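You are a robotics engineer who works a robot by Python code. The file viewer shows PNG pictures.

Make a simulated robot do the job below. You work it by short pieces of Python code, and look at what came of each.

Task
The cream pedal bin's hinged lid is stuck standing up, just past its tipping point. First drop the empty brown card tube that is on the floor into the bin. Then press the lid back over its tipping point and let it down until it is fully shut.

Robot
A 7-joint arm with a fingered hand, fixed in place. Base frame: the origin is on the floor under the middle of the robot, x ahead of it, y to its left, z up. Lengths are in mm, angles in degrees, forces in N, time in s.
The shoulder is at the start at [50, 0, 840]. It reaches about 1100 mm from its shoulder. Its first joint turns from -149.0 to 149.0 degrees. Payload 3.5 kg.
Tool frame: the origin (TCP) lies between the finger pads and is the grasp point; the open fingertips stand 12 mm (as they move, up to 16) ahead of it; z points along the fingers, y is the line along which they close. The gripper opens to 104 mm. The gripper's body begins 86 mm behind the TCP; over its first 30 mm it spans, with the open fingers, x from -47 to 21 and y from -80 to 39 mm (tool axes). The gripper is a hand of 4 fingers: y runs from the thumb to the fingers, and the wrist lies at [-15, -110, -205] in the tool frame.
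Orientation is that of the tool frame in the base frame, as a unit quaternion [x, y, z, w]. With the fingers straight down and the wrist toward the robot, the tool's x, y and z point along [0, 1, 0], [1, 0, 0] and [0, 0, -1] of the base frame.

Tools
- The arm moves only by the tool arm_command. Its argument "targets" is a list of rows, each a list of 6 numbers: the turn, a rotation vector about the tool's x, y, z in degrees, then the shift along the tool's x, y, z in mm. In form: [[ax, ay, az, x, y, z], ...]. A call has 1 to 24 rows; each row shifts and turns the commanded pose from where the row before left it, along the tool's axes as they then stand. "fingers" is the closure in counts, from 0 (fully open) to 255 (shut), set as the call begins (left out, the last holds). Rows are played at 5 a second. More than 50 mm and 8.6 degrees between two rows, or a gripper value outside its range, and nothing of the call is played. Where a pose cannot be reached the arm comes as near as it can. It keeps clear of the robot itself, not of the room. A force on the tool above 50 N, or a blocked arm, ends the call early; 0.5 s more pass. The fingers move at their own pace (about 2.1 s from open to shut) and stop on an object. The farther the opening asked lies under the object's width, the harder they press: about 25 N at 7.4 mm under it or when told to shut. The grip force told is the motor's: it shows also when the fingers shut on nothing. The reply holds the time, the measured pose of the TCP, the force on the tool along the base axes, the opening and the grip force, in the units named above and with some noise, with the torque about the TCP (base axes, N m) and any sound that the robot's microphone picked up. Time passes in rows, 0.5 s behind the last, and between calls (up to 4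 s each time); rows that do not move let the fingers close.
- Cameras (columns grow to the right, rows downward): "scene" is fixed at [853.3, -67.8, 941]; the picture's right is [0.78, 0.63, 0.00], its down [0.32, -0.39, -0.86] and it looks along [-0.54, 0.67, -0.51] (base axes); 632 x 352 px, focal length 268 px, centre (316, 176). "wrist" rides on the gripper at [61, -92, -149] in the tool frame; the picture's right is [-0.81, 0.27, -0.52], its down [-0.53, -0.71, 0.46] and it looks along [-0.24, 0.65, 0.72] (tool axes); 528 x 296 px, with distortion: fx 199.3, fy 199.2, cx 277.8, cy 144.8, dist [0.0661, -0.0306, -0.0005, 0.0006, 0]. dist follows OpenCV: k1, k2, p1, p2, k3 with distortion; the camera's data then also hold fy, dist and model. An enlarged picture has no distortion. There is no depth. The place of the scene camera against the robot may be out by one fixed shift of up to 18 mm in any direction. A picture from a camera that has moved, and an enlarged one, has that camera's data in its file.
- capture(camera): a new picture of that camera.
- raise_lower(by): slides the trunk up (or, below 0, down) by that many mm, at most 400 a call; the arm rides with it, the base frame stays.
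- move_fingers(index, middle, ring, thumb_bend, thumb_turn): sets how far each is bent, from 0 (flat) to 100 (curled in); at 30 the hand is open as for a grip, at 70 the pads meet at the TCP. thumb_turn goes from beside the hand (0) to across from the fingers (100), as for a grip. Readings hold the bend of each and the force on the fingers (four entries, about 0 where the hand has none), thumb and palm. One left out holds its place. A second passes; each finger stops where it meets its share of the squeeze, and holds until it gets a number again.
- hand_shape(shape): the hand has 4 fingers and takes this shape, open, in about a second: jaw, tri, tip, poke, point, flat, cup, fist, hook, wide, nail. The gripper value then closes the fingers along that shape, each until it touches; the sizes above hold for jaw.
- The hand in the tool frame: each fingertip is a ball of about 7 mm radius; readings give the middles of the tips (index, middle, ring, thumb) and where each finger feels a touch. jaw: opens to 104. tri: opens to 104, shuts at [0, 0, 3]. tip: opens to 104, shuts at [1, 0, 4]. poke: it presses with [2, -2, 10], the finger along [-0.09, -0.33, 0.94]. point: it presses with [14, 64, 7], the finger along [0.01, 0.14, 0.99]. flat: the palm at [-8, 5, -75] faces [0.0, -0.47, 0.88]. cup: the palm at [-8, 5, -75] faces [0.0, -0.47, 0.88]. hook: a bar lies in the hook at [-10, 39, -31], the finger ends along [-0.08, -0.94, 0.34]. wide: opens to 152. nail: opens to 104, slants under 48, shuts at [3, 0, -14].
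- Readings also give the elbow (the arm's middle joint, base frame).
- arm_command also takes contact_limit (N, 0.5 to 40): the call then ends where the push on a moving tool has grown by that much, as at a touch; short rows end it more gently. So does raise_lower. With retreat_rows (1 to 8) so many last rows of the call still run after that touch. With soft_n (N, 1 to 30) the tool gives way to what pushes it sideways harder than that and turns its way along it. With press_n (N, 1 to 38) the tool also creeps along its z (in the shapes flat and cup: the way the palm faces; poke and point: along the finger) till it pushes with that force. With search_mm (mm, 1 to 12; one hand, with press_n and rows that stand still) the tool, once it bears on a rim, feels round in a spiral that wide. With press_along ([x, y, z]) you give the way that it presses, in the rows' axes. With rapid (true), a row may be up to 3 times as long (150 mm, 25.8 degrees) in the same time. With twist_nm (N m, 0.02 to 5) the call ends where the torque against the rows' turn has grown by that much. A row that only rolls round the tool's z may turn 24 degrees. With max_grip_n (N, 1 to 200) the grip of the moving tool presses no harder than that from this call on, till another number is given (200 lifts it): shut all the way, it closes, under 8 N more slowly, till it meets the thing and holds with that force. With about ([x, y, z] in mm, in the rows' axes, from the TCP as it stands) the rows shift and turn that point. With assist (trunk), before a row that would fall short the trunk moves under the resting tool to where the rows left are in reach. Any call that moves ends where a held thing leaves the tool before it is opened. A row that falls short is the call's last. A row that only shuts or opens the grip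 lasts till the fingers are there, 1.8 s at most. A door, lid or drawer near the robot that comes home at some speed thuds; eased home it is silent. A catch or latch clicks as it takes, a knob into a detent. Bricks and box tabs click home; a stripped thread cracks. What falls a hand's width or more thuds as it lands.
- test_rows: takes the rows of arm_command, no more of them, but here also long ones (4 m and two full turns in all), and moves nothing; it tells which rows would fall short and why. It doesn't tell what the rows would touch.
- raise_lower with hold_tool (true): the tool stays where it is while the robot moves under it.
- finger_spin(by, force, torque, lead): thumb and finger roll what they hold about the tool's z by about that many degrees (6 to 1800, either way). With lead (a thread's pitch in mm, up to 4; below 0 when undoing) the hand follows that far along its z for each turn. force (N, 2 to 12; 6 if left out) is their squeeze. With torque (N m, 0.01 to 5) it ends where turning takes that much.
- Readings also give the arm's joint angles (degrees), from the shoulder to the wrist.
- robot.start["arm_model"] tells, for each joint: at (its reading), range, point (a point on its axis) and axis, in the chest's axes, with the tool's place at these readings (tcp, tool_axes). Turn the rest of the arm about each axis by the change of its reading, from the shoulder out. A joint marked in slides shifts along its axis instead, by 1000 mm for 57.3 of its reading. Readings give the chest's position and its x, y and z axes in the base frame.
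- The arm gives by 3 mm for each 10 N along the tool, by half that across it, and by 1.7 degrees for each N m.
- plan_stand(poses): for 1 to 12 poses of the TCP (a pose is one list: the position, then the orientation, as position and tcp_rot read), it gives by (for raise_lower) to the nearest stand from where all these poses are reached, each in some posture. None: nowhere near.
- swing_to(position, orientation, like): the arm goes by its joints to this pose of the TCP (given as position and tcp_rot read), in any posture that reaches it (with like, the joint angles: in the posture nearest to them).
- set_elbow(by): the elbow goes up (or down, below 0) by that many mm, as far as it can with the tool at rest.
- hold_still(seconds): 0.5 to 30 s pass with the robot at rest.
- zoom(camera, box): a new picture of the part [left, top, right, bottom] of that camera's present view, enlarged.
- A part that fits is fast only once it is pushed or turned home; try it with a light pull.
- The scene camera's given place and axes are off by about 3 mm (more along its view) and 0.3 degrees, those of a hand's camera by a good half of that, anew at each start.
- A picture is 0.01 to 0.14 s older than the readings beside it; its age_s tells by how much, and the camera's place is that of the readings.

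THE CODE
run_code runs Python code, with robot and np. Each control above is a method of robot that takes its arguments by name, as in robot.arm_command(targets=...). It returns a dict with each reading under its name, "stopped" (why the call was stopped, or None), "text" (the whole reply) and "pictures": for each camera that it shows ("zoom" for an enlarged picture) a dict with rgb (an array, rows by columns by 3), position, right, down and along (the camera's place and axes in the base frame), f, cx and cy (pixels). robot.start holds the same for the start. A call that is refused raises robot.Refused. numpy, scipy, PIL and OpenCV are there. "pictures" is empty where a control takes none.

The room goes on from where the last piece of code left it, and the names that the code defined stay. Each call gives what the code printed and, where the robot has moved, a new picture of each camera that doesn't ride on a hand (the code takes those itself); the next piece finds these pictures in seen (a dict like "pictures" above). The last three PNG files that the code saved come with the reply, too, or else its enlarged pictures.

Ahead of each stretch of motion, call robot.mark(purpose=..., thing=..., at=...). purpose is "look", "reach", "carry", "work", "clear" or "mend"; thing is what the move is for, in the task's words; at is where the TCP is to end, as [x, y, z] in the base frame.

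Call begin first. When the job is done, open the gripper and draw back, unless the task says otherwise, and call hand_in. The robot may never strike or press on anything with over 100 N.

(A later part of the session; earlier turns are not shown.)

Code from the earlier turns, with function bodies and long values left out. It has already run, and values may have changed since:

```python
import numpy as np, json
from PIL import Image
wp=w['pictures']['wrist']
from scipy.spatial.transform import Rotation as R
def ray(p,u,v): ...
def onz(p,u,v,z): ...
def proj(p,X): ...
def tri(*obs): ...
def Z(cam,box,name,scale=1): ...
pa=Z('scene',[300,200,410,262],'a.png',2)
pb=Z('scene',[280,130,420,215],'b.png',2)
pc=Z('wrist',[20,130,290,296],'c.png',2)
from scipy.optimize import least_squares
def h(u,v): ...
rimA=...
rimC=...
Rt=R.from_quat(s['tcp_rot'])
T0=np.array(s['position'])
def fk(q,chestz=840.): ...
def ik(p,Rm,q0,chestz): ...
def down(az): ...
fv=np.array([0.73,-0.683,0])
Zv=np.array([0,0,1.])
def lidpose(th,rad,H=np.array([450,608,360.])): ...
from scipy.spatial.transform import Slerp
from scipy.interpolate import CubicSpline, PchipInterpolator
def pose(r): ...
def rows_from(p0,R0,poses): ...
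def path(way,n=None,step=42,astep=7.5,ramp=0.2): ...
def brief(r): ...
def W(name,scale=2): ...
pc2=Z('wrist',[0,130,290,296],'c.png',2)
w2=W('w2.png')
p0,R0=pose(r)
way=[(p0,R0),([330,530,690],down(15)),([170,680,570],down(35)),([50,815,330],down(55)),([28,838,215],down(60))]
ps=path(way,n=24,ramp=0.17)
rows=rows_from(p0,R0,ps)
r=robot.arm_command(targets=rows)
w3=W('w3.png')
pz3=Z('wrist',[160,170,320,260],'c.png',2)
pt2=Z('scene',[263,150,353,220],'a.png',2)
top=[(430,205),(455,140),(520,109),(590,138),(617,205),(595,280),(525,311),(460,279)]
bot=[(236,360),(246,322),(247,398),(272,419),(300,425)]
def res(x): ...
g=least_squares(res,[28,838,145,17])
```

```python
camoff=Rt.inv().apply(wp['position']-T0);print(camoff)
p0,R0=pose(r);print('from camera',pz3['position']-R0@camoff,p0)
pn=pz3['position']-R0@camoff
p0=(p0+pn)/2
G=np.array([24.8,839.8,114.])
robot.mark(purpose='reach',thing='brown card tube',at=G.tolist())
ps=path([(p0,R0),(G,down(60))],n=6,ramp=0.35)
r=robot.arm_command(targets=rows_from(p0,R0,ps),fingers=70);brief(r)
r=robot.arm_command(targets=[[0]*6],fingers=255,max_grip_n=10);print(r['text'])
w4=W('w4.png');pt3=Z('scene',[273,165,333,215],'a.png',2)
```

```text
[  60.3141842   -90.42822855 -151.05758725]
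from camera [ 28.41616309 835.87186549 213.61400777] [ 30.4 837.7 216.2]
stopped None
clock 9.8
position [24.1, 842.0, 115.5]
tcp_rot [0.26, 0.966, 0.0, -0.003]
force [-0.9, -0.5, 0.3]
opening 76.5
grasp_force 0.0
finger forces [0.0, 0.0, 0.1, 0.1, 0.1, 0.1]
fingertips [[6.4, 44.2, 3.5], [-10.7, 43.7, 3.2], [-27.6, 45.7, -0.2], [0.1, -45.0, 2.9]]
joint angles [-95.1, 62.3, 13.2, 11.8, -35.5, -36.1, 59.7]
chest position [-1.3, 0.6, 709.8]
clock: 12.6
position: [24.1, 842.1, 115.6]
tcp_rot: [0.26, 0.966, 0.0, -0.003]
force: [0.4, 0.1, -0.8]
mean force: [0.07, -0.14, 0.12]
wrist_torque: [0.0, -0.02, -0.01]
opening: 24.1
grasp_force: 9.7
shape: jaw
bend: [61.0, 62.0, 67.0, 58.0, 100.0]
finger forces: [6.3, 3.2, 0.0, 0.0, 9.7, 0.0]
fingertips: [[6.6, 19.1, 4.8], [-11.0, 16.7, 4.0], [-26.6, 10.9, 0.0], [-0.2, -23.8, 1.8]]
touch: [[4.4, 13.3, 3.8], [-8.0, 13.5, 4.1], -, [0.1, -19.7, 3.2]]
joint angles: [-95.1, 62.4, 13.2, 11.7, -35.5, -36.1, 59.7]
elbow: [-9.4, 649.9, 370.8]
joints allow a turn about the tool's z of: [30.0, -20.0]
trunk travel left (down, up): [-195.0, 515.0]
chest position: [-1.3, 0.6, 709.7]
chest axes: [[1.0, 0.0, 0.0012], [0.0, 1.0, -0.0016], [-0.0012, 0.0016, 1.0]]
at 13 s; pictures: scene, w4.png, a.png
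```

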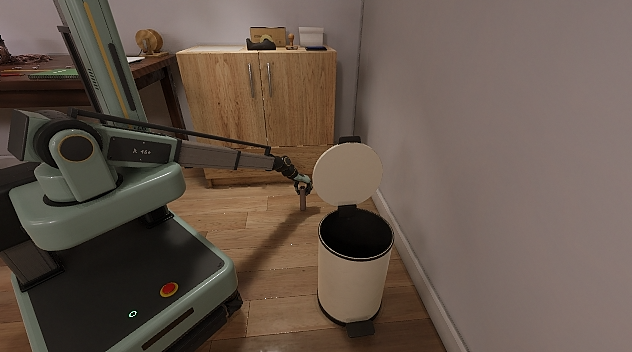

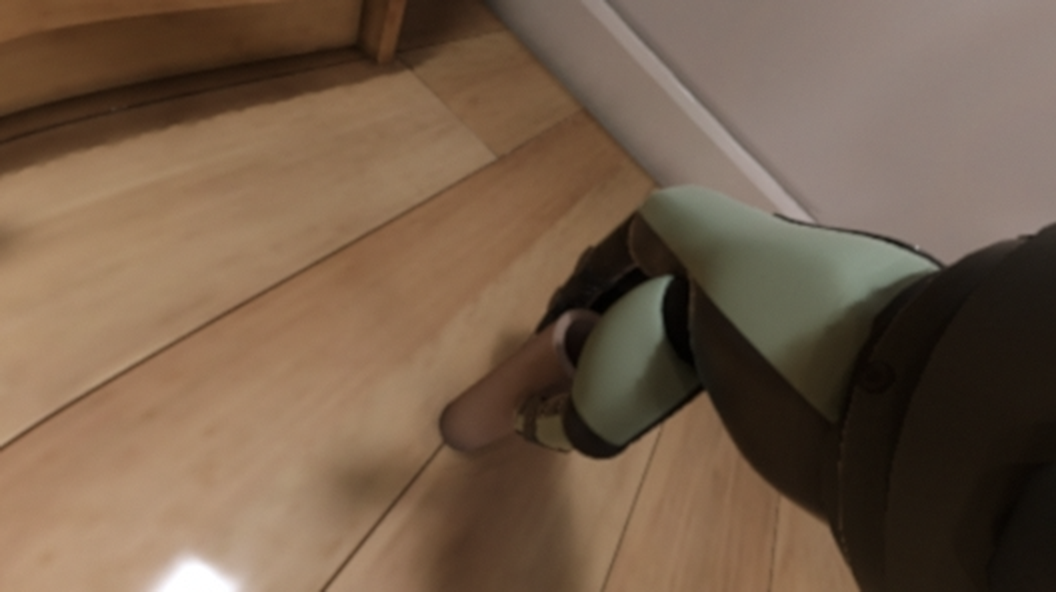

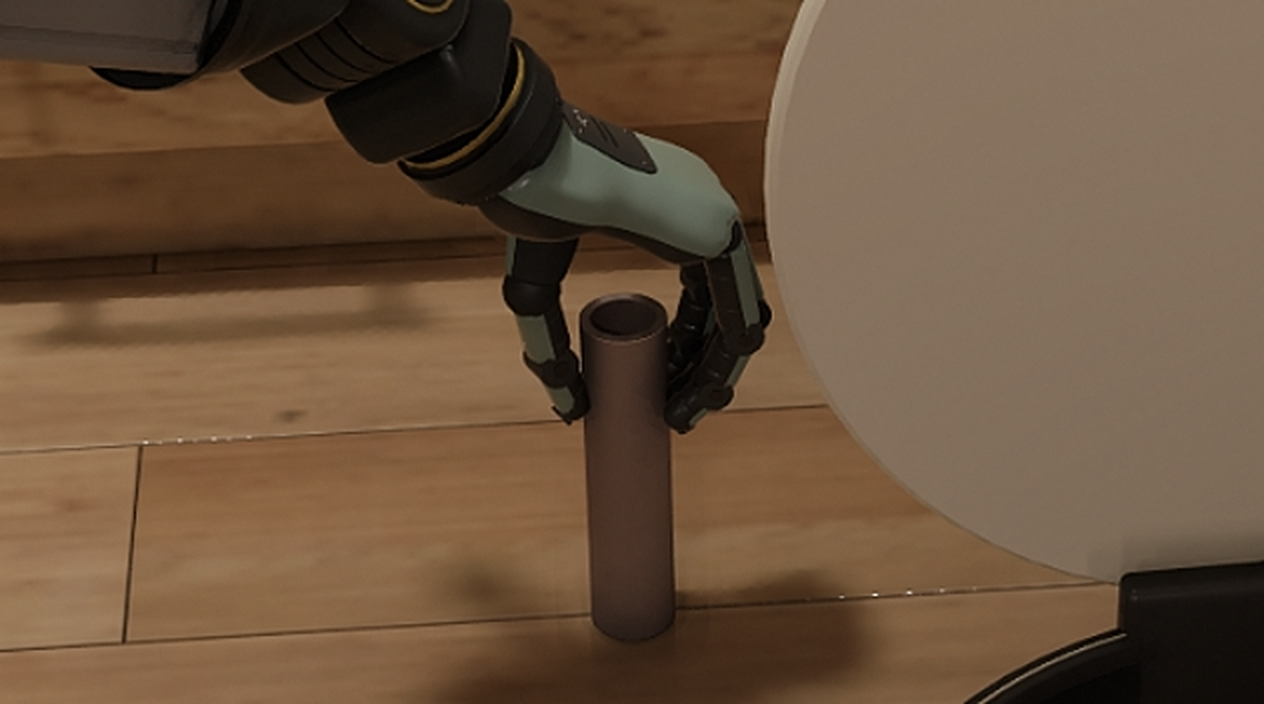

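```python
p0,R0=pose(r)
D=np.array([552,512,575.])
way=[(p0,R0),([36,826,215],down(60)),([175,665,500],down(58)),([330,497,645],down(55)),([465,475,640],down(52)),(D,down(50))]
ps=path(way,n=24,ramp=0.14);rows=rows_from(p0,R0,ps)
print(np.round([np.r_[p,np.linalg.norm(rw[3:]),np.linalg.norm(rw[:3])] for (p,_),rw in zip(ps,rows)]).astype(int))
t=robot.test_rows(targets=rows)['text'];print(t)
if 'every row is in reach' in t and max(np.linalg.norm(rw[3:]) for rw in rows)<50:
    robot.mark(purpose='carry',thing='brown card tube',at=[552,514,335])
    r=robot.arm_command(targets=rows);brief(r)
    w5=W('w5.png');p5=Z('scene',[270,100,430,280],'a.png',2)
```

```text
[[ 25 841 123   7   0]
 [ 26 839 144  22   0]
 [ 30 833 179  36   0]
 [ 38 824 223  46   0]
 [ 49 810 266  46   0]
 [ 63 793 307  47   0]
 [ 81 772 347  49   0]
 [101 749 386  50   0]
 [123 724 423  50   0]
 [145 698 458  49   0]
 [168 673 490  47   0]
 [190 646 522  47   0]
 [214 613 556  53   1]
 [239 577 589  55   1]
 [266 543 617  52   1]
 [296 515 637  46   1]
 [329 497 645  39   1]
 [372 486 644  44   1]
 [423 478 643  51   1]
 [468 475 640  46   1]
 [507 484 622  43   1]
 [533 498 597  38   1]
 [547 508 581  25   0]
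 [552 512 575   8   0]]
every row is in reach
fingertips at the last pose, as now bent (base frame): [[560.0, 532.0, 571.0], [572.0, 519.0, 571.0], [581.0, 504.0, 575.0], [538.0, 495.0, 572.0]]
at 13 s; pictures: scene
```

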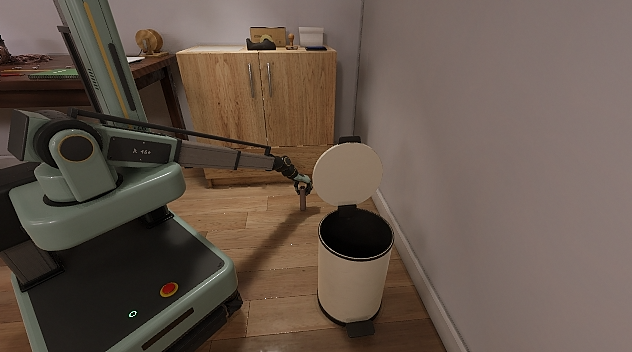

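```python
def path(way,n=None,step=42,astep=7.5,ramp=0.2):
    P=np.array([w[0] for w in way],float);Rs=R.from_matrix([w[1] for w in way])
    d=[max(np.linalg.norm(P[i+1]-P[i])/step,np.degrees((Rs[i].inv()*Rs[i+1]).magnitude())/astep,1e-3) for i in range(len(P)-1)]
    S=np.r_[0,np.cumsum(d)]
    cs=PchipInterpolator(S,P) if len(P)>2 else CubicSpline(S,P);sl=Slerp(S,Rs)
    g=np.linspace(0,S[-1],600);Pg=cs(g);Rg=sl(np.minimum(g,S[-1]))
    dl=np.maximum(np.linalg.norm(np.diff(Pg,axis=0),axis=1)/step,np.degrees((Rg[:-1].inv()*Rg[1:]).magnitude())/astep)+1e-9
    L=np.r_[0,np.cumsum(dl)]
    if n is None: n=int(np.ceil(L[-1]/(1-ramp)))
    t=(np.arange(n)+.5)/n;v=np.minimum(1,np.minimum(t,1-t)/ramp);u=np.interp(np.cumsum(v)/v.sum()*L[-1],L,g);u[-1]=S[-1]
    return [(cs(x),sl(min(x,S[-1])).as_matrix()) for x in u]
def lid_dist(X,th=97):
    t=np.radians(th);rr=np.cos(t)*fv+np.sin(t)*Zv;n=-np.sin(t)*fv+np.cos(t)*Zv
    c=np.array([453,605,360])+122*rr;d=X-c;dn=d@n;dr=np.linalg.norm(d-np.outer(dn,n),axis=1)
    return np.hypot(np.maximum(dr-130,0),np.maximum(np.maximum(-dn,dn-35),0)).min()
body=np.array([[0,0,116],[0,0,60],[0,0,0],[6,45,-35],[-27,45,-35],[0,-40,-30],[61,-92,-149],[-15,-110,-205],[20,30,-90]],float)
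ps=path(way,n=24,ramp=0.13);rows=rows_from(p0,R0,ps)
print(max(np.linalg.norm(rw[3:]) for rw in rows), min(lid_dist(p+body@Rm.T) for p,Rm in ps))
t=robot.test_rows(targets=rows)['text'];print(t)
if 'every row is in reach' in t and max(np.linalg.norm(rw[3:]) for rw in rows)<50:
    robot.mark(purpose='carry',thing='brown card tube',at=[552,514,335])
    r=robot.arm_command(targets=rows);brief(r)
    w5=W('w5.png');p5=Z('scene',[270,100,430,280],'a.png',2)
```

```text
47.63255513039297 41.25898512386548
every row is in reach
fingertips at the last pose, as now bent (base frame): [[560.0, 531.0, 571.0], [572.0, 519.0, 571.0], [580.0, 504.0, 575.0], [537.0, 494.0, 572.0]]
stopped None
clock 17.8
position [552.2, 511.7, 575.5]
tcp_rot [0.34, 0.94, 0.0, -0.001]
force [-0.5, -0.1, 0.0]
opening 23.4
grasp_force 10.2
finger forces [7.0, 3.6, 0.0, 0.1, 10.1, 0.0]
fingertips [[6.6, 19.1, 4.8], [-11.0, 16.7, 4.0], [-26.6, 10.9, 0.0], [0.1, -22.5, 2.9]]
joint angles [-43.3, 96.6, 6.7, 5.5, 4.8, -60.0, -8.0]
chest position [-0.8, 0.3, 709.8]
touch: [[4.0, 14.6, 3.4], [-8.0, 13.6, 3.5], -, [0.8, -18.0, 2.6]]
at 18 s; pictures: scene, w5.png, a.png
```

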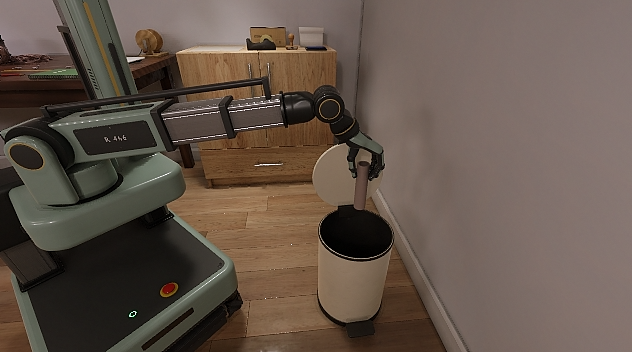

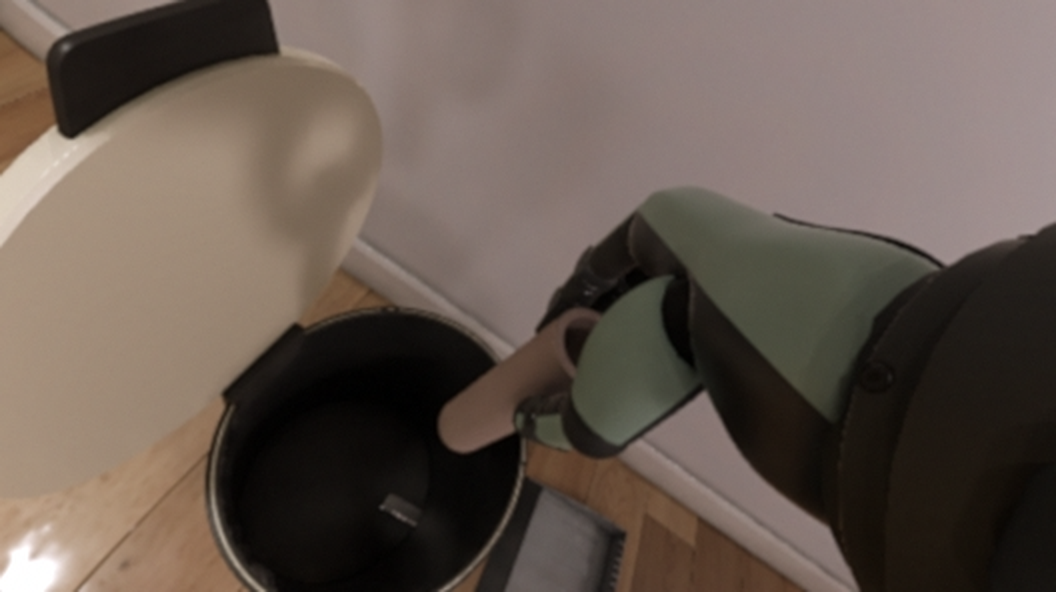

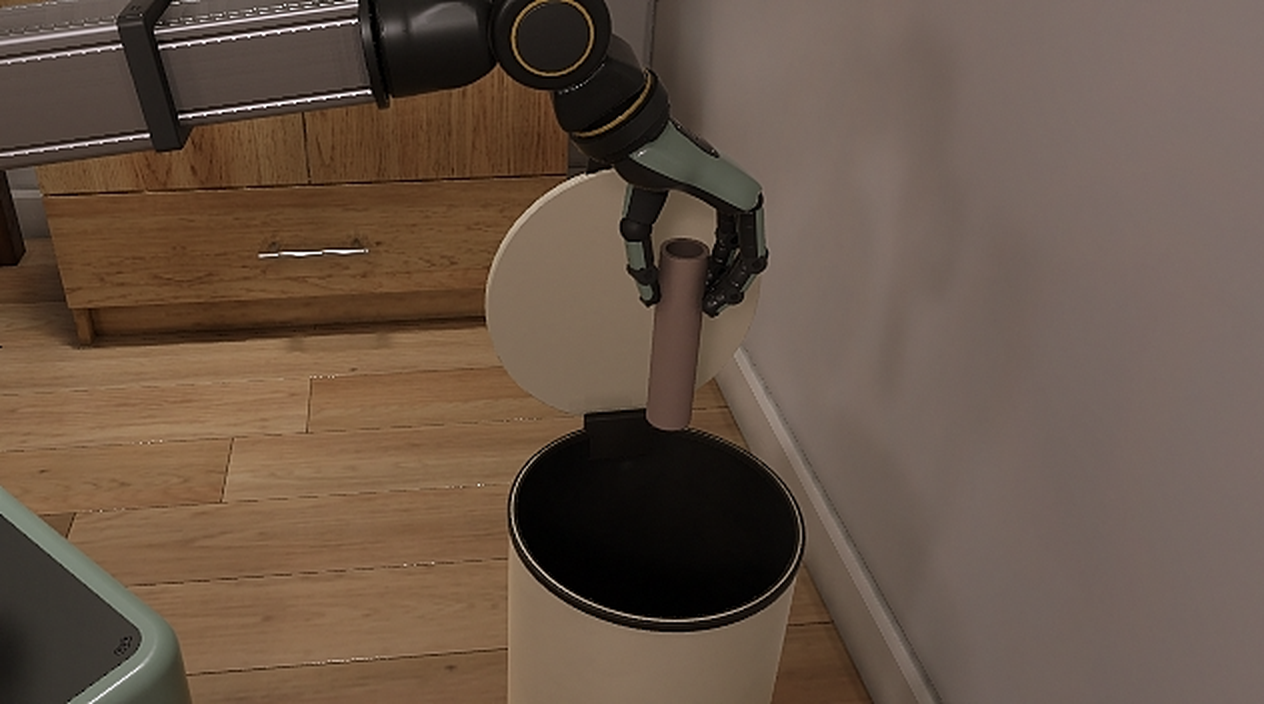

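```python
p5t=Z('wrist',[0,0,180,100],'b.png',2)
p5h=Z('wrist',[70,135,290,296],'c.png',2)
p0,R0=pose(r)
D2=np.array([546,522,335.])
ps=path([(p0,R0),(D2,down(50))],n=9,ramp=0.3)
r=robot.arm_command(targets=rows_from(p0,R0,ps));brief(r)
if r['stopped'] is None:
    robot.mark(purpose='clear',thing='brown card tube',at=D2.tolist())
    r=robot.arm_command(targets=[[0]*6],fingers=110);print(r['text'])
w6=W('w6.png')
```

```text
stopped None
clock 20.0
position [547.2, 522.6, 334.8]
tcp_rot [0.34, 0.94, 0.0, 0.001]
force [-0.1, 0.2, -0.4]
opening 24.3
grasp_force 9.8
finger forces [6.7, 4.0, 0.1, 0.0, 9.7, 0.0]
fingertips [[6.6, 19.1, 4.8], [-11.0, 16.7, 4.0], [-26.6, 10.9, 0.0], [0.1, -22.5, 2.9]]
joint angles [-44.3, 74.6, 7.3, 6.2, 5.8, -37.8, -9.3]
chest position [-0.8, 0.3, 709.8]
touch: [[4.5, 15.0, 4.1], [-7.3, 13.5, 3.8], -, [-0.7, -17.7, 2.8]]
clock: 21.5
position: [547.3, 522.7, 335.2]
tcp_rot: [0.34, 0.94, 0.0, 0.001]
force: [-0.6, 0.4, -0.2]
mean force: [0.33, 0.19, -0.19]
wrist_torque: [-0.05, -0.01, -0.04]
opening: 57.8
grasp_force: 0.1
shape: jaw
bend: [47.0, 48.0, 48.0, 48.0, 100.0]
finger forces: [0.0, 0.0, 0.0, 0.0, 0.0, 0.0]
fingertips: [[6.9, 35.8, 3.6], [-10.8, 35.5, 3.3], [-27.5, 36.0, 0.6], [0.5, -38.0, 3.4]]
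joint angles: [-44.3, 74.6, 7.3, 6.2, 5.8, -37.9, -9.3]
elbow: [418.9, 359.1, 566.9]
joints allow a turn about the tool's z of: [170.0, -170.0]
trunk travel left (down, up): [-195.0, 515.0]
chest position: [-0.8, 0.3, 709.8]
chest axes: [[1.0, 0.0, 0.0005], [0.0, 1.0, -0.0011], [-0.0005, 0.0011, 1.0]]
heard: thud
at 22 s; pictures: scene, b.png, c.png, w6.png
```

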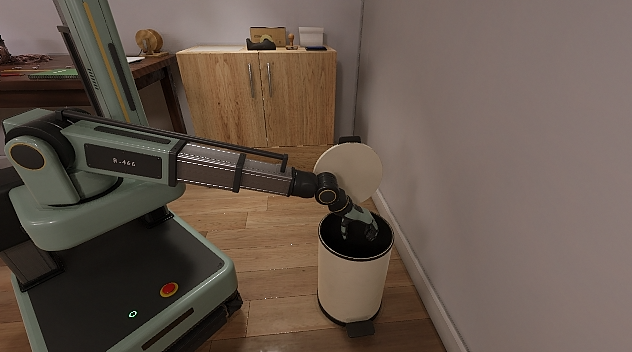

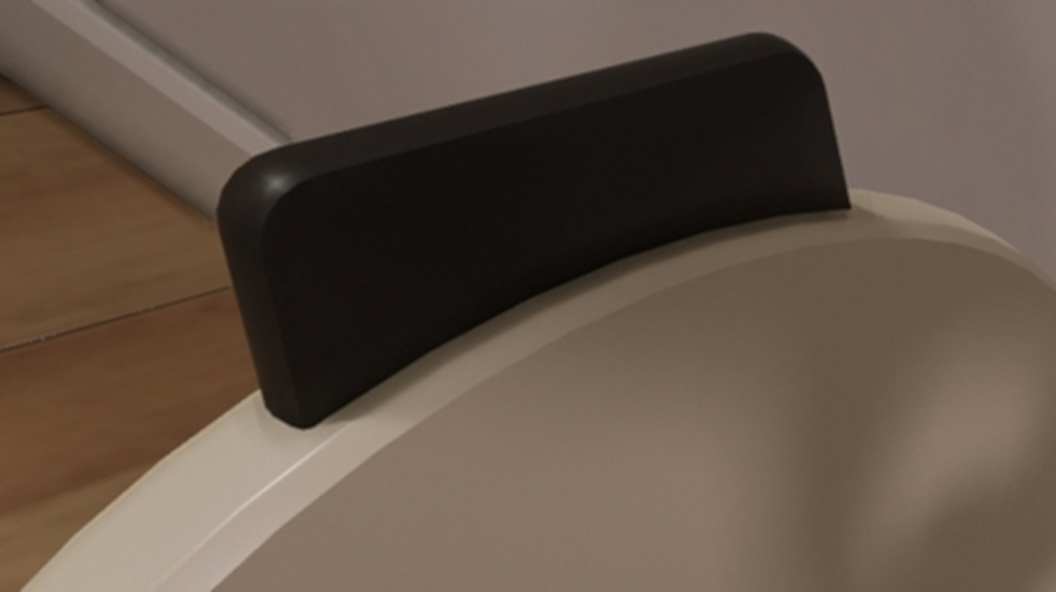

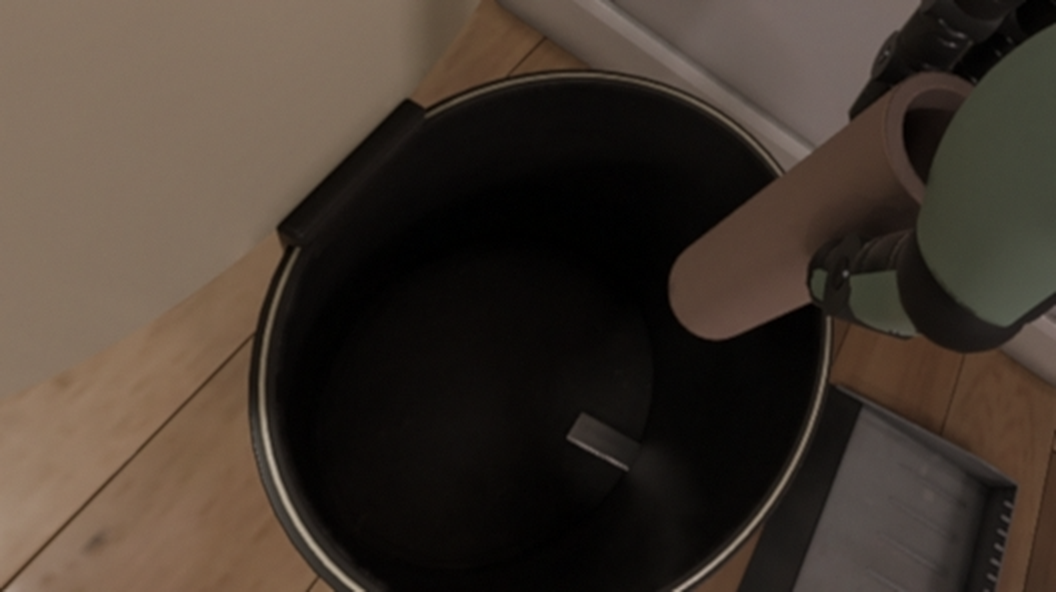

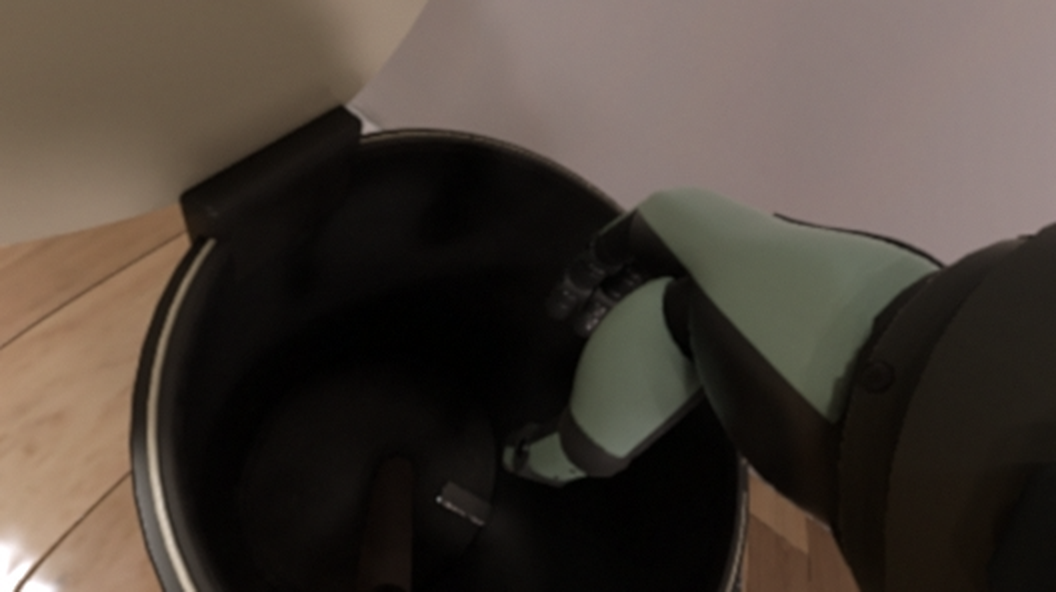

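```python
p6h=Z('wrist',[50,30,230,135],'b.png',2)
p6i=robot.zoom(camera='wrist',box=[110,170,300,296])['pictures']['zoom']
Image.fromarray((255*(p6i['rgb']/255.)**0.5).astype('uint8')).resize((1056,592),Image.LANCZOS).save('c.png')
rimC2=[(416,185),(450,122),(520,62),(620,33),(700,43),(780,95),(820,170),(815,240),(770,315),(700,366),(600,387),(520,373),(460,338)]
rim5=[(430,113),(500,85),(580,74),(660,88),(740,133),(826,345),(812,420),(770,502),(700,572),(345,578),(290,505),(264,420),(267,335),(292,255)]
rim6=[(365,140),(430,134),(500,146),(570,181),(209,243),(175,310),(155,380),(152,450),(163,520),(186,585),(744,500),(738,560)]
def shifted(p,sft): q=dict(p);q['position']=p['position']+sft;return q
def res(x):
    c=x[:2];zz=x[2];r_=x[3];sft=x[4:7];out=[]
    for p,L,wt in((shifted(pa,sft),rimA,.5),(pc,rimC,.5),(pc2,rimC2,.7),(p5h,rim5,1),(w6,rim6,1)):
        for u,v in L: out.append(wt*(np.linalg.norm(onz(p,*h(u,v),zz)[:2]-c)-r_))
    X=x[7:10]
    for p,u,v in((pc,222,316),(pc2,177,203),(p5t,305,428),(shifted(pb,sft),534,121)):
        o,d=ray(p,*h(u,v));out+=list(np.cross(X-o,d))
    X=x[10:13]
    for p,u,v in((p5t,850,208),(shifted(pb,sft),724,110),(w2,37,226)):
        o,d=ray(p,*h(u,v));out+=list(np.cross(X-o,d)*(0.3 if p is w2 else 1))
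    out+=list(sft*0.05)
    return out
f=least_squares(res,[540,526,350,118,0,0,0,408,598,590,455,645,590]);print(f.x.round(1),np.round(f.fun,1))
sft=f.x[4:7]
```

```text
[541.3 526.8 345.4 119.7   6.1  -7.3   3.9 409.3 598.  590.1 462.1 653.1
 590.8] [ 0.   0.3 -0.6 -0.1  0.3  0.2  0.6  0.1 -0.6 -0.4 -0.3  0.   0.3  0.6
  0.6  0.3  0.  -0.3 -0.4 -0.7 -0.3  0.3 -0.8  0.6  0.7  0.6  0.4 -0.1
  0.   0.   0.5 -0.9 -0.5 -0.5 -0.1 -1.7 -2.4 -1.5 -0.1  0.3 -0.4  1.6
  1.3  0.8  1.  -0.1 -0.6 -0.7  0.1  0.2  0.7  0.4  0.1 -0.   0.5  0.2
 -1.  -1.3 -1.6 -1.2 -0.9 -0.   2.2  2.   0.8 -4.1  1.7  0.9  0.9  0.7
  0.5  0.5 -0.7  0.   1.   0.3  0.2 -0.8 -0.4 -0.3  0.2 -0.3 -0.3 -0.1
  0.2  0.6  0.2  0.1  0.1 -0.2 -0.1  0.  -0.1 -0.4 -0.3  0.3 -0.4  0.2]
at 22 s; pictures: b.png, c.png
```

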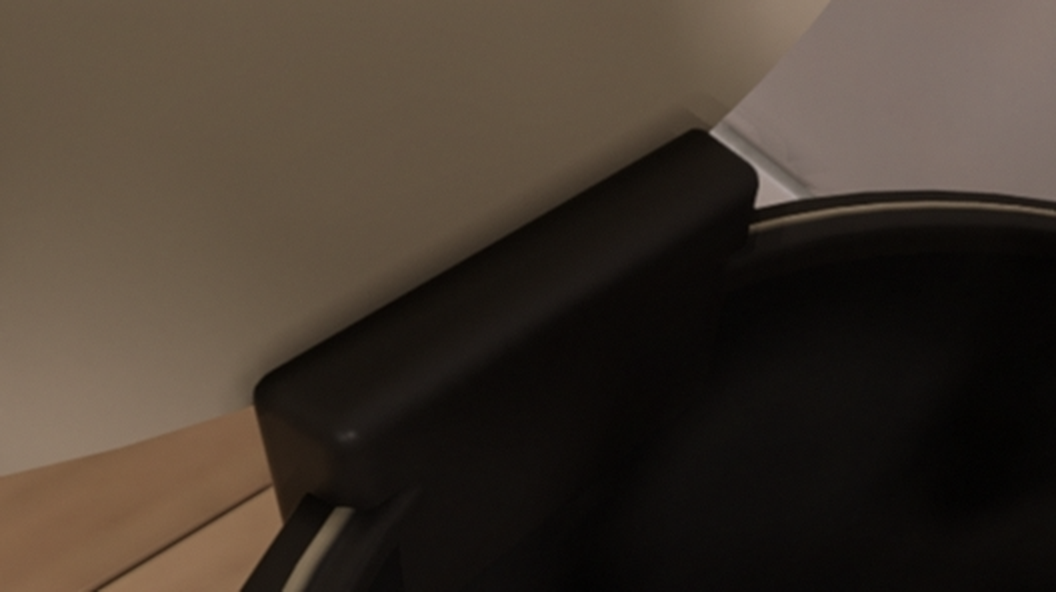

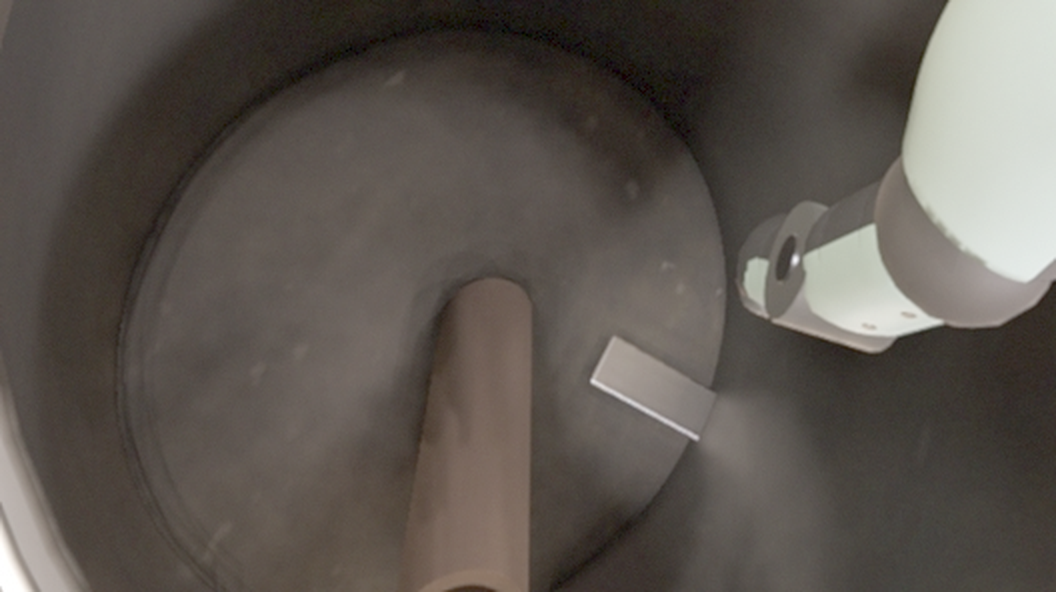

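```python
C0=f.x[:2];zr=f.x[2]
pbs=shifted(pb,sft);pas=shifted(pa,sft)
lidobs=[(pbs,[(903,340),(890,260),(895,420),(865,480),(810,552),(750,594),(690,619),(530,632),(470,612),(400,564),(350,502),(328,440),(640,110)]),
(p5t,[(212,590),(300,512),(400,440),(500,378),(600,325),(700,280),(800,248),(900,238),(1000,258)]),
(p6h,[(0,475),(130,443),(250,406),(712,130),(770,70),(830,0)]),
(w5,[(370,200),(335,275),(200,415),(130,462),(50,493)]),
(pc2,[(415,380),(410,290),(385,170),(355,70)]),(pc,[(371,440),(362,350),(335,205),(305,120)])]
def frame(az,th):
    a=np.radians(az);f_=np.array([np.cos(a),np.sin(a),0]);a_=np.cross(Zv,f_);t=np.radians(th)
    return f_,a_,np.cos(t)*f_+np.sin(t)*Zv,-np.sin(t)*f_+np.cos(t)*Zv
def onpl(p,u,v,c,n):
    o,d=ray(p,*h(u,v));return o+d*((c-o)@n)/(d@n)
def res2(x):
    _,_,_,n=frame(x[3],x[4]);out=[]
    for p,L in lidobs:
        for u,v in L:
            X=onpl(p,u,v,x[:3],n);o,d=ray(p,*h(u,v))
            e=(X-x[:3])/np.linalg.norm(X-x[:3]);tn=np.cross(n,e);m=np.cross(d,tn);m/=np.linalg.norm(m)
            out.append((np.linalg.norm(X-x[:3])-x[5])*abs(e@m))
    return out
g=least_squares(res2,[440,617,475,-43,97,122]);print(g.x.round(1),g.fun.round(1))
Lc=g.x[:3];az=g.x[3];th0=g.x[4];Lr=g.x[5]
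fv,av,r0,n0=frame(az,th0);print(fv,av)
def loc(X): return np.array([(X-Lc)@r0,(X-Lc)@av,(X-Lc)@n0]).round(1)
def bl(X): d=X-np.r_[C0,0];return np.array([d@fv,d@av,d[2]]).round(1)
print('lid centre in bin frame',bl(Lc),'bottom',bl(Lc-Lr*r0))
print('tab bases',loc(f.x[7:10]),loc(f.x[10:13]))
nb=(loc(f.x[7:10])[2]+loc(f.x[10:13])[2])/2
for q in [(330,180),(500,128),(740,62)]: print('tab top underside edge',loc(onpl(p5t,*q,Lc+nb*n0,n0)))
for q in [(570,63),(700,56)]: print('tab top underside edge scene',loc(onpl(pbs,*q,Lc+nb*n0,n0)))
for q in [(268,408),(305,428),(218,210),(262,250)]: print('near side',loc(onpl(p5t,*q,f.x[7:10],av)))
for q in [(155,207),(178,203),(93,140),(157,0),(87,0)]: print('near side pc2',loc(onpl(pc2,*q,f.x[7:10],av)))
print('block',[bl(tri(*o)[0]) for o in [[(p6h,*h(347,437)),(pas,*h(447,80))],[(p6h,*h(757,175)),(pas,*h(650,62))],[(p6h,*h(258,388)),(pas,*h(440,66)),(p5h,*h(279,229))],[(p6h,*h(698,129)),(pas,*h(640,49)),(p5h,*h(408,100))]]])
```

```text
[445.9 616.6 473.  -43.2  94.  122.6] [-0.8 -0.2  1.4  0.6  2.2  1.6  0.6  0.2 -0.6 -1.1  0.8  2.1 -0.6  0.2
  0.2 -0.  -0.2 -0.4 -0.1  0.3  0.1 -0.4 -1.2 -1.3 -1.3 -1.9 -2.1 -2.1
 -2.4  0.7  1.5  1.3 -0.8  1.2  1.9  1.   0.7 -0.1 -0.9  0.9  0.6]
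[ 0.72952106 -0.68395835  0.        ] [ 0.68395835  0.72952106 -0.        ]
lid centre in bin frame [-1.311e+02  3.000e-01  4.730e+02] bottom [-1.225e+02  3.000e-01  3.507e+02]
tab bases [117.7 -38.6   5.7] [118.4  37.7   4.9]
tab top underside edge [142.9 -26.9   5.3]
tab top underside edge [143.6  -9.9   5.3]
tab top underside edge [144.   21.    5.3]
tab top underside edge scene [141.  -25.7   5.3]
tab top underside edge scene [141.   26.5   5.3]
near side [118.3 -38.6   8.8]
near side [118.7 -38.6   4.8]
near side [146.6 -38.6   0.9]
near side [144.8 -38.6  -2. ]
near side pc2 [117.2 -38.6   8.5]
near side pc2 [116.6 -38.6   4.9]
near side pc2 [161.6 -38.6   1.9]
near side pc2 [212.  -38.6 -23.4]
near side pc2 [213.9 -38.6 -16.7]
block [array([-115.8,  -33.1,  357.5]), array([-115.2,   33.1,  358.3]), array([-122.1,  -34.2,  359.1]), array([-122.5,   32.4,  359.2])]
at 22 s; pictures: none, as the robot has not moved
```

```python
H=np.r_[C0,349.]-124.3*fv
def lidpose(th,rad,nn=6.,aa=8.,tilt=7.,thh=None):
    _,_,rr,n=frame(az,th);_,_,r2,n2=frame(az,th if thh is None else thh)
    Rm=np.stack([np.cross(-n2,-r2),-n2,-r2],1)@R.from_euler('y',tilt,degrees=True).as_matrix()
    return H+rad*rr+nn*n+aa*av,Rm
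print(lidpose(94,262), lidpose(94,262)[1][:,2]@av)
# lid point cloud
pts=[]
for rad in np.linspace(0,123,14):
    for a_ in np.linspace(0,2*np.pi,72,endpoint=False):
        for nn in (0,12+22*(1-(rad/123)**2)): pts.append(Lc+rad*(np.cos(a_)*r0+np.sin(a_)*av)+nn*n0)
for rr in (125,135,144):
    for aa in np.linspace(-38,38,12):
        for nn in (4,11): pts.append(Lc+rr*r0+aa*av+nn*n0)
for a_ in np.linspace(0,2*np.pi,100): pts.append(np.r_[C0+112*np.array([np.cos(a_),np.sin(a_)]),346])
pts=np.array(pts)
from scipy.spatial import cKDTree
kd=cKDTree(pts)
hand=np.array([[6,30,4,8],[-27,30,0,8],[0,-30,3,8],[6,50,-35,12],[-27,50,-35,12],[0,-45,-35,12],[0,-45,-70,22],[-12,-60,-110,35],[-12,10,-95,35],[61,-92,-149,35],[-15,-85,-160,45],[-15,-110,-205,55]],float)
p0,R0=pose(r)
E=lidpose(93,297,nn=10.5,thh=92)
def rot_between(Ra,Rb,t): return Slerp([0,1],R.from_matrix([Ra,Rb]))(t).as_matrix()
E=lidpose(94,296,thh=92)
way=[(p0,R0),([545,522,440],rot_between(R0,E[1],.1)),([525,545,580],rot_between(R0,E[1],.45)),([478,594,656],rot_between(R0,E[1],.8)),E]
ps=path(way,ramp=0.25);rows=rows_from(p0,R0,ps)
q=np.array(r['joint angles'])
for (p,Rm),rw in zip(ps,rows):
    d=kd.query(p+hand[:,:3]@Rm.T)[0]-hand[:,3];q=ik(p,Rm,q,710)
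    print(p.round(0),round(np.linalg.norm(rw[3:])),round(np.linalg.norm(rw[:3]),1),'clear',d.min().round(0),d.argmin(),q.round(0))
print(robot.test_rows(targets=rows)['text'])
allp=[ps[-1],lidpose(94,262,thh=92)]+[lidpose(t,263) for t in (80,65,50,35,20,10,0)]+[lidpose(0,310)]
print(robot.test_rows(targets=rows_from(p0,R0,[ps[3],ps[7],ps[11]]+allp))['text'])
for p,Rm in allp: q=ik(p,Rm,q,710);print(p.round(0),q.round(0))
```

```text
(array([438.39118041, 634.21849793, 609.94324233]), array([[ 0.67265844,  0.72774399,  0.13386305],
       [ 0.72989777, -0.68229226,  0.04155136],
       [ 0.12157248,  0.06975647, -0.99012836]])) 0.12186934340514746
[547. 523. 339.] 4 0.3 clear 46.0 4 [-45.  75.   7.   7.   5. -38.  -8.]
[547. 522. 352.] 13 1.1 clear 47.0 9 [-45.  76.   7.   7.   4. -39.  -6.]
[547. 522. 373.] 21 1.8 clear 46.0 9 [-45.  78.   6.   6.   2. -40.  -3.]
[546. 522. 403.] 30 2.6 clear 44.0 9 [-45.  80.   6.   6.  -1. -43.   1.]
[545. 522. 441.] 38 3.8 clear 43.0 9 [-46.  84.   6.   6.  -4. -46.   8.]
[543. 524. 476.] 35 7.2 clear 44.0 9 [-48.  87.   6.   6. -11. -50.  19.]
[539. 528. 510.] 34 7.2 clear 41.0 9 [-50.  90.   6.   6. -17. -55.  29.]
[534. 534. 541.] 32 7.2 clear 50.0 9 [-52.  93.   6.   6. -22. -60.  38.]
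[528. 541. 568.] 29 7.2 clear 68.0 9 [-54.  95.   6.   6. -26. -65.  47.]
[522. 549. 591.] 25 7.2 clear 74.0 6 [-55.  97.   7.   7. -30. -71.  55.]
[513. 558. 614.] 26 7.2 clear 64.0 5 [-58.  99.   7.   7. -33. -76.  63.]
[503. 569. 635.] 26 7.2 clear 57.0 2 [-60. 101.   7.   7. -36. -82.  70.]
[491. 581. 650.] 23 7.2 clear 45.0 2 [-62. 102.   8.   8. -38. -88.  77.]
[478. 593. 656.] 19 7.2 clear 35.0 2 [-64. 102.   9.   9. -39. -93.  84.]
[465. 607. 655.] 19 6.8 clear 27.0 2 [-65. 101.   9.   9. -40. -98.  91.]
[453. 619. 652.] 17 5.3 clear 25.0 2 [ -67.  101.   10.   10.  -41. -102.   97.]
[444. 628. 648.] 13 3.8 clear 26.0 2 [ -68.  100.   10.   10.  -41. -104.  101.]
[439. 634. 645.] 9 2.3 clear 28.0 2 [ -68.  100.   10.   10.  -40. -105.  103.]
[437. 636. 644.] 3 0.8 clear 27.0 1 [ -68.  100.   10.   10.  -40. -106.  104.]
every row is in reach
fingertips at the last pose, as now bent (base frame): [[468.0, 616.0, 641.0], [456.0, 604.0, 639.0], [445.0, 591.0, 641.0], [410.0, 663.0, 638.0]]
every row is in reach
fingertips at the last pose, as now bent (base frame): [[683.0, 412.0, 318.0], [670.0, 401.0, 318.0], [660.0, 388.0, 317.0], [679.0, 407.0, 392.0]]
[437. 636. 644.] [ -68.  100.   10.   10.  -40. -106.  104.]
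[438. 634. 610.] [ -68.   97.   10.   10.  -40. -104.  106.]
[485. 590. 609.] [-60.  99.   9.   9. -28. -99. 102.]
[533. 545. 590.] [-50.  99.   9.   9. -13. -94.  95.]
[576. 505. 554.] [-40.  96.   9.   9.   3. -90.  88.]
[611. 473. 505.] [-32.  90.   9.   9.  19. -89.  80.]
[635. 450. 445.] [-25.  83.  10.  10.  32. -90.  72.]
[644. 441. 401.] [-23.  78.  11.  11.  41. -92.  68.]
[648. 438. 355.] [-21.  72.  12.  12.  49. -94.  64.]
[682. 406. 355.] [-18.  73.  12.  12.  48. -96.  63.]
at 22 s; pictures: scene
```

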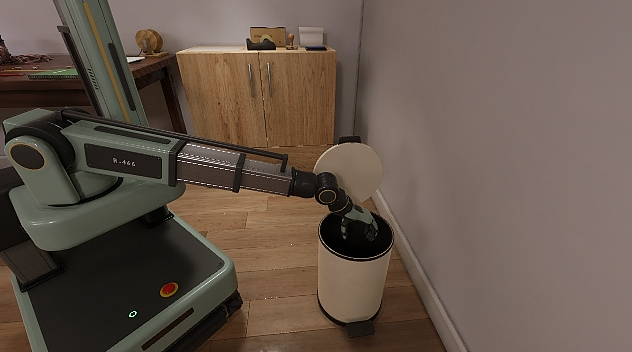

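```python
robot.mark(purpose='reach',thing="bin's hinged lid",at=lidpose(94,262)[0].round(0).tolist())
r=robot.arm_command(targets=rows,fingers=180,max_grip_n=5);brief(r)
w7=W('w7.png');p7=Z('wrist',[170,140,350,245],'c.png',2);s7=Z('scene',[310,110,390,160],'a.png',2)
```

```text
stopped None
clock 25.9
position [435.7, 636.4, 643.8]
tcp_rot [0.917, 0.394, 0.064, -0.006]
force [-0.4, -0.6, -0.5]
opening 31.7
grasp_force 0.1
finger forces [0.0, 0.0, 0.0, 0.0, 0.0, 0.0]
fingertips [[6.4, 22.2, 3.6], [-11.3, 22.3, 3.9], [-26.9, 23.9, -0.1], [0.9, -22.7, 3.1]]
joint angles [-68.3, 100.2, 10.5, 9.6, -40.3, -106.1, 104.5]
chest position [-1.0, 0.5, 709.7]
at 26 s; pictures: scene, w7.png, c.png, a.png
```

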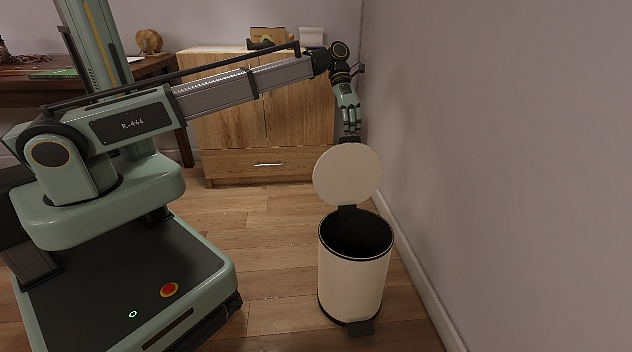

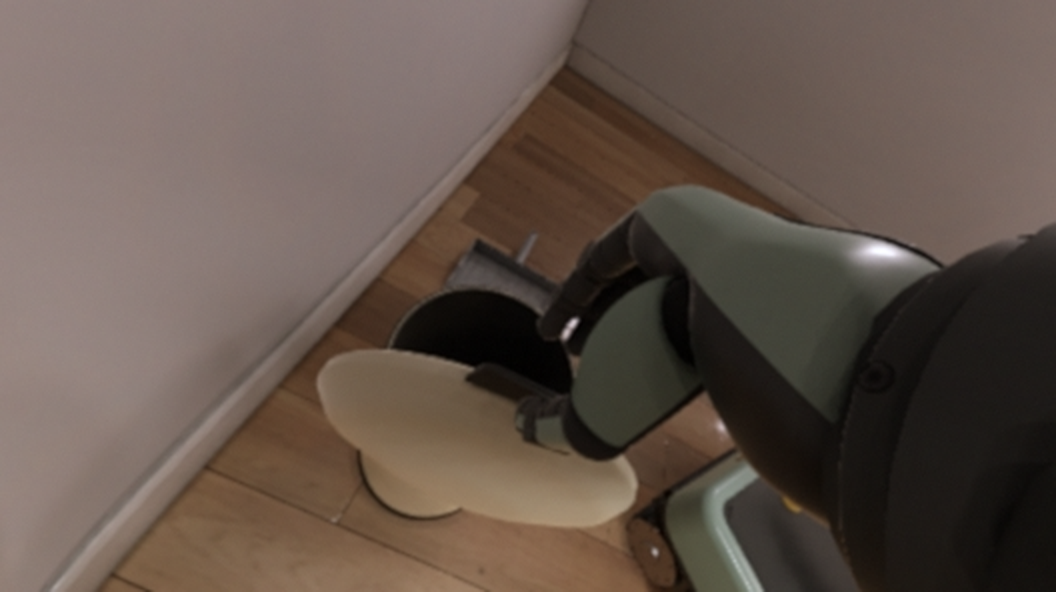

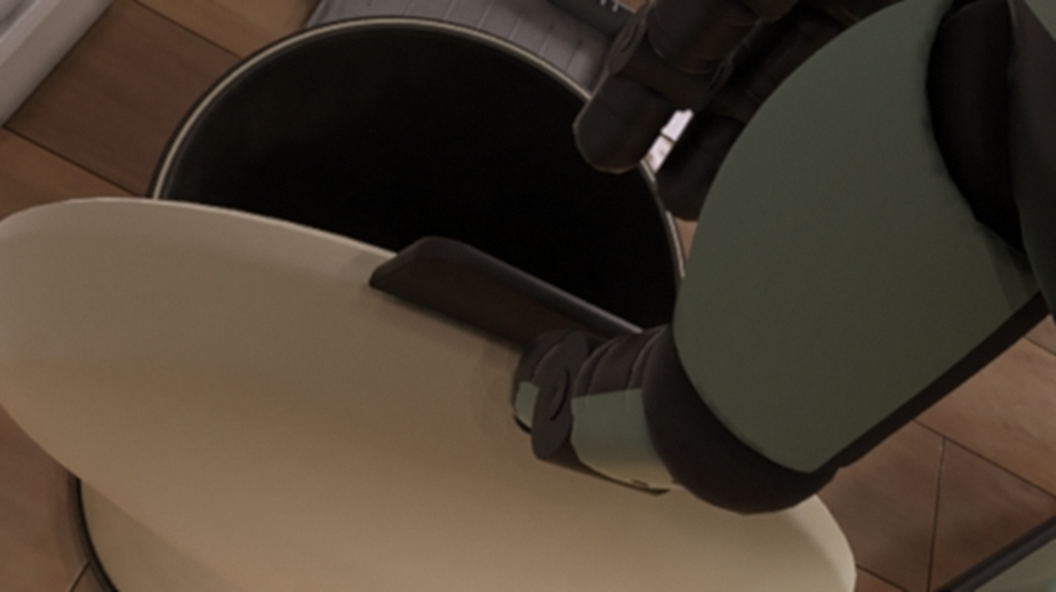

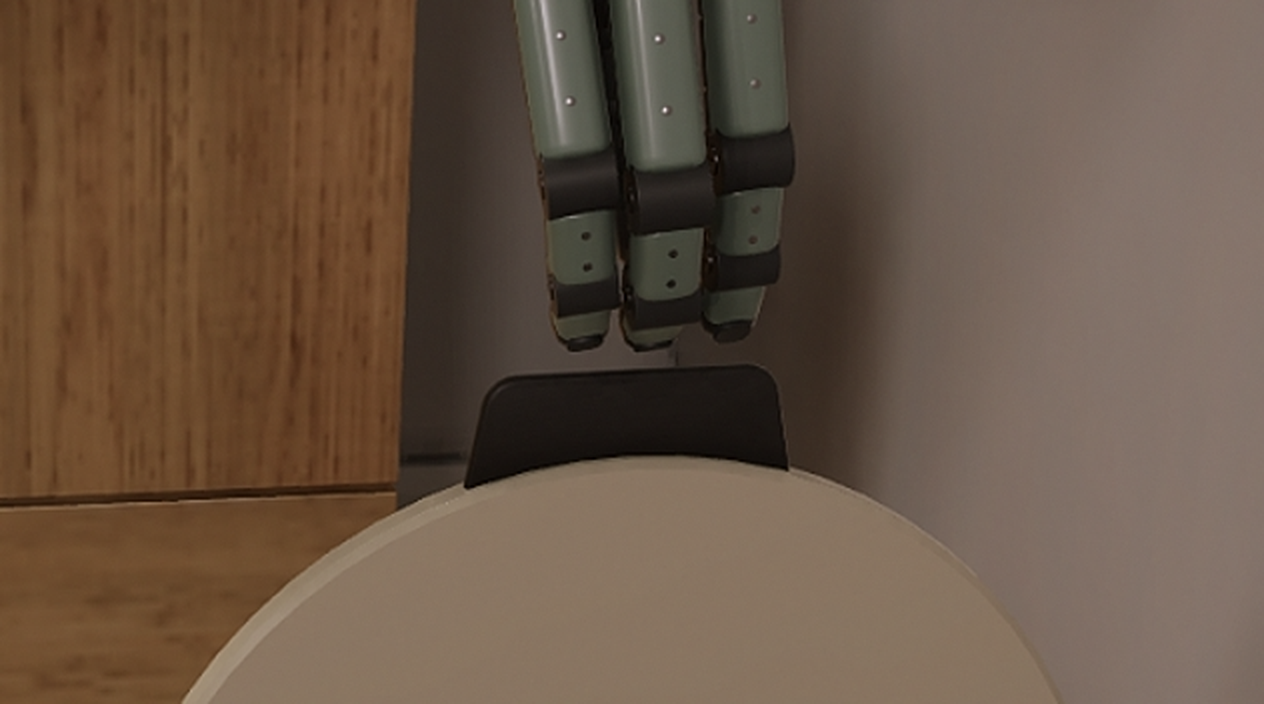

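```python
from PIL import ImageDraw
def overlay(p,Xs,name,cols):
    im=Image.fromarray(p['rgb']);im=im.resize((im.width*2,im.height*2),Image.LANCZOS);d=ImageDraw.Draw(im)
    for X,c in zip(Xs,cols):
        for u,v in proj(p,X)*2+.5: d.ellipse([u-3,v-3,u+3,v+3],fill=c)
    im.save(name)
tab=lambda nn:[Lc+rr*r0+aa*av+nn*n0 for rr,aa in [(118,38),(130,36),(140,34),(143,28),(143,14),(143,0),(143,-14),(143,-28),(140,-34),(130,-36),(118,-38)]]
p0,R0=pose(r);tips=p0+np.array(r['fingertips'])@R0.T
rimpts=[np.r_[C0+119.7*np.array([np.cos(a_),np.sin(a_)]),345.4] for a_ in np.linspace(0,6.28,60)]
overlay(p7,[tab(5),tab(11),tips,rimpts],'c.png',['red','cyan','yellow','lime'])
overlay(shifted(s7,sft),[tab(5),tips],'a.png',['red','yellow'])
print('tab far base, top face',loc(onpl(p7,369,285,Lc+118.5*r0,r0)))
print('tab top edge',[loc(onpl(p7,*q,Lc+143*r0,r0)) for q in [(435,237),(540,280),(640,328),(540,295),(430,250)]])
print('tips',[loc(t) for t in tips])
```

```text
tab far base, top face [118.5  36.5   9.2]
tab top edge [array([143. ,  31.4,   5.9]), array([143. ,  10.8,   4.4]), array([143. , -10. ,   4.2]), array([143. ,   9.8,   7.1]), array([143. ,  31.2,   8.6])]
tips [array([168.3,  14. , -13.2]), array([165.9,  -3.5, -13. ]), array([167.9, -19.5, -14.6]), array([169.5,   8.9,  31.8])]
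at 26 s; pictures: c.png, a.png
```

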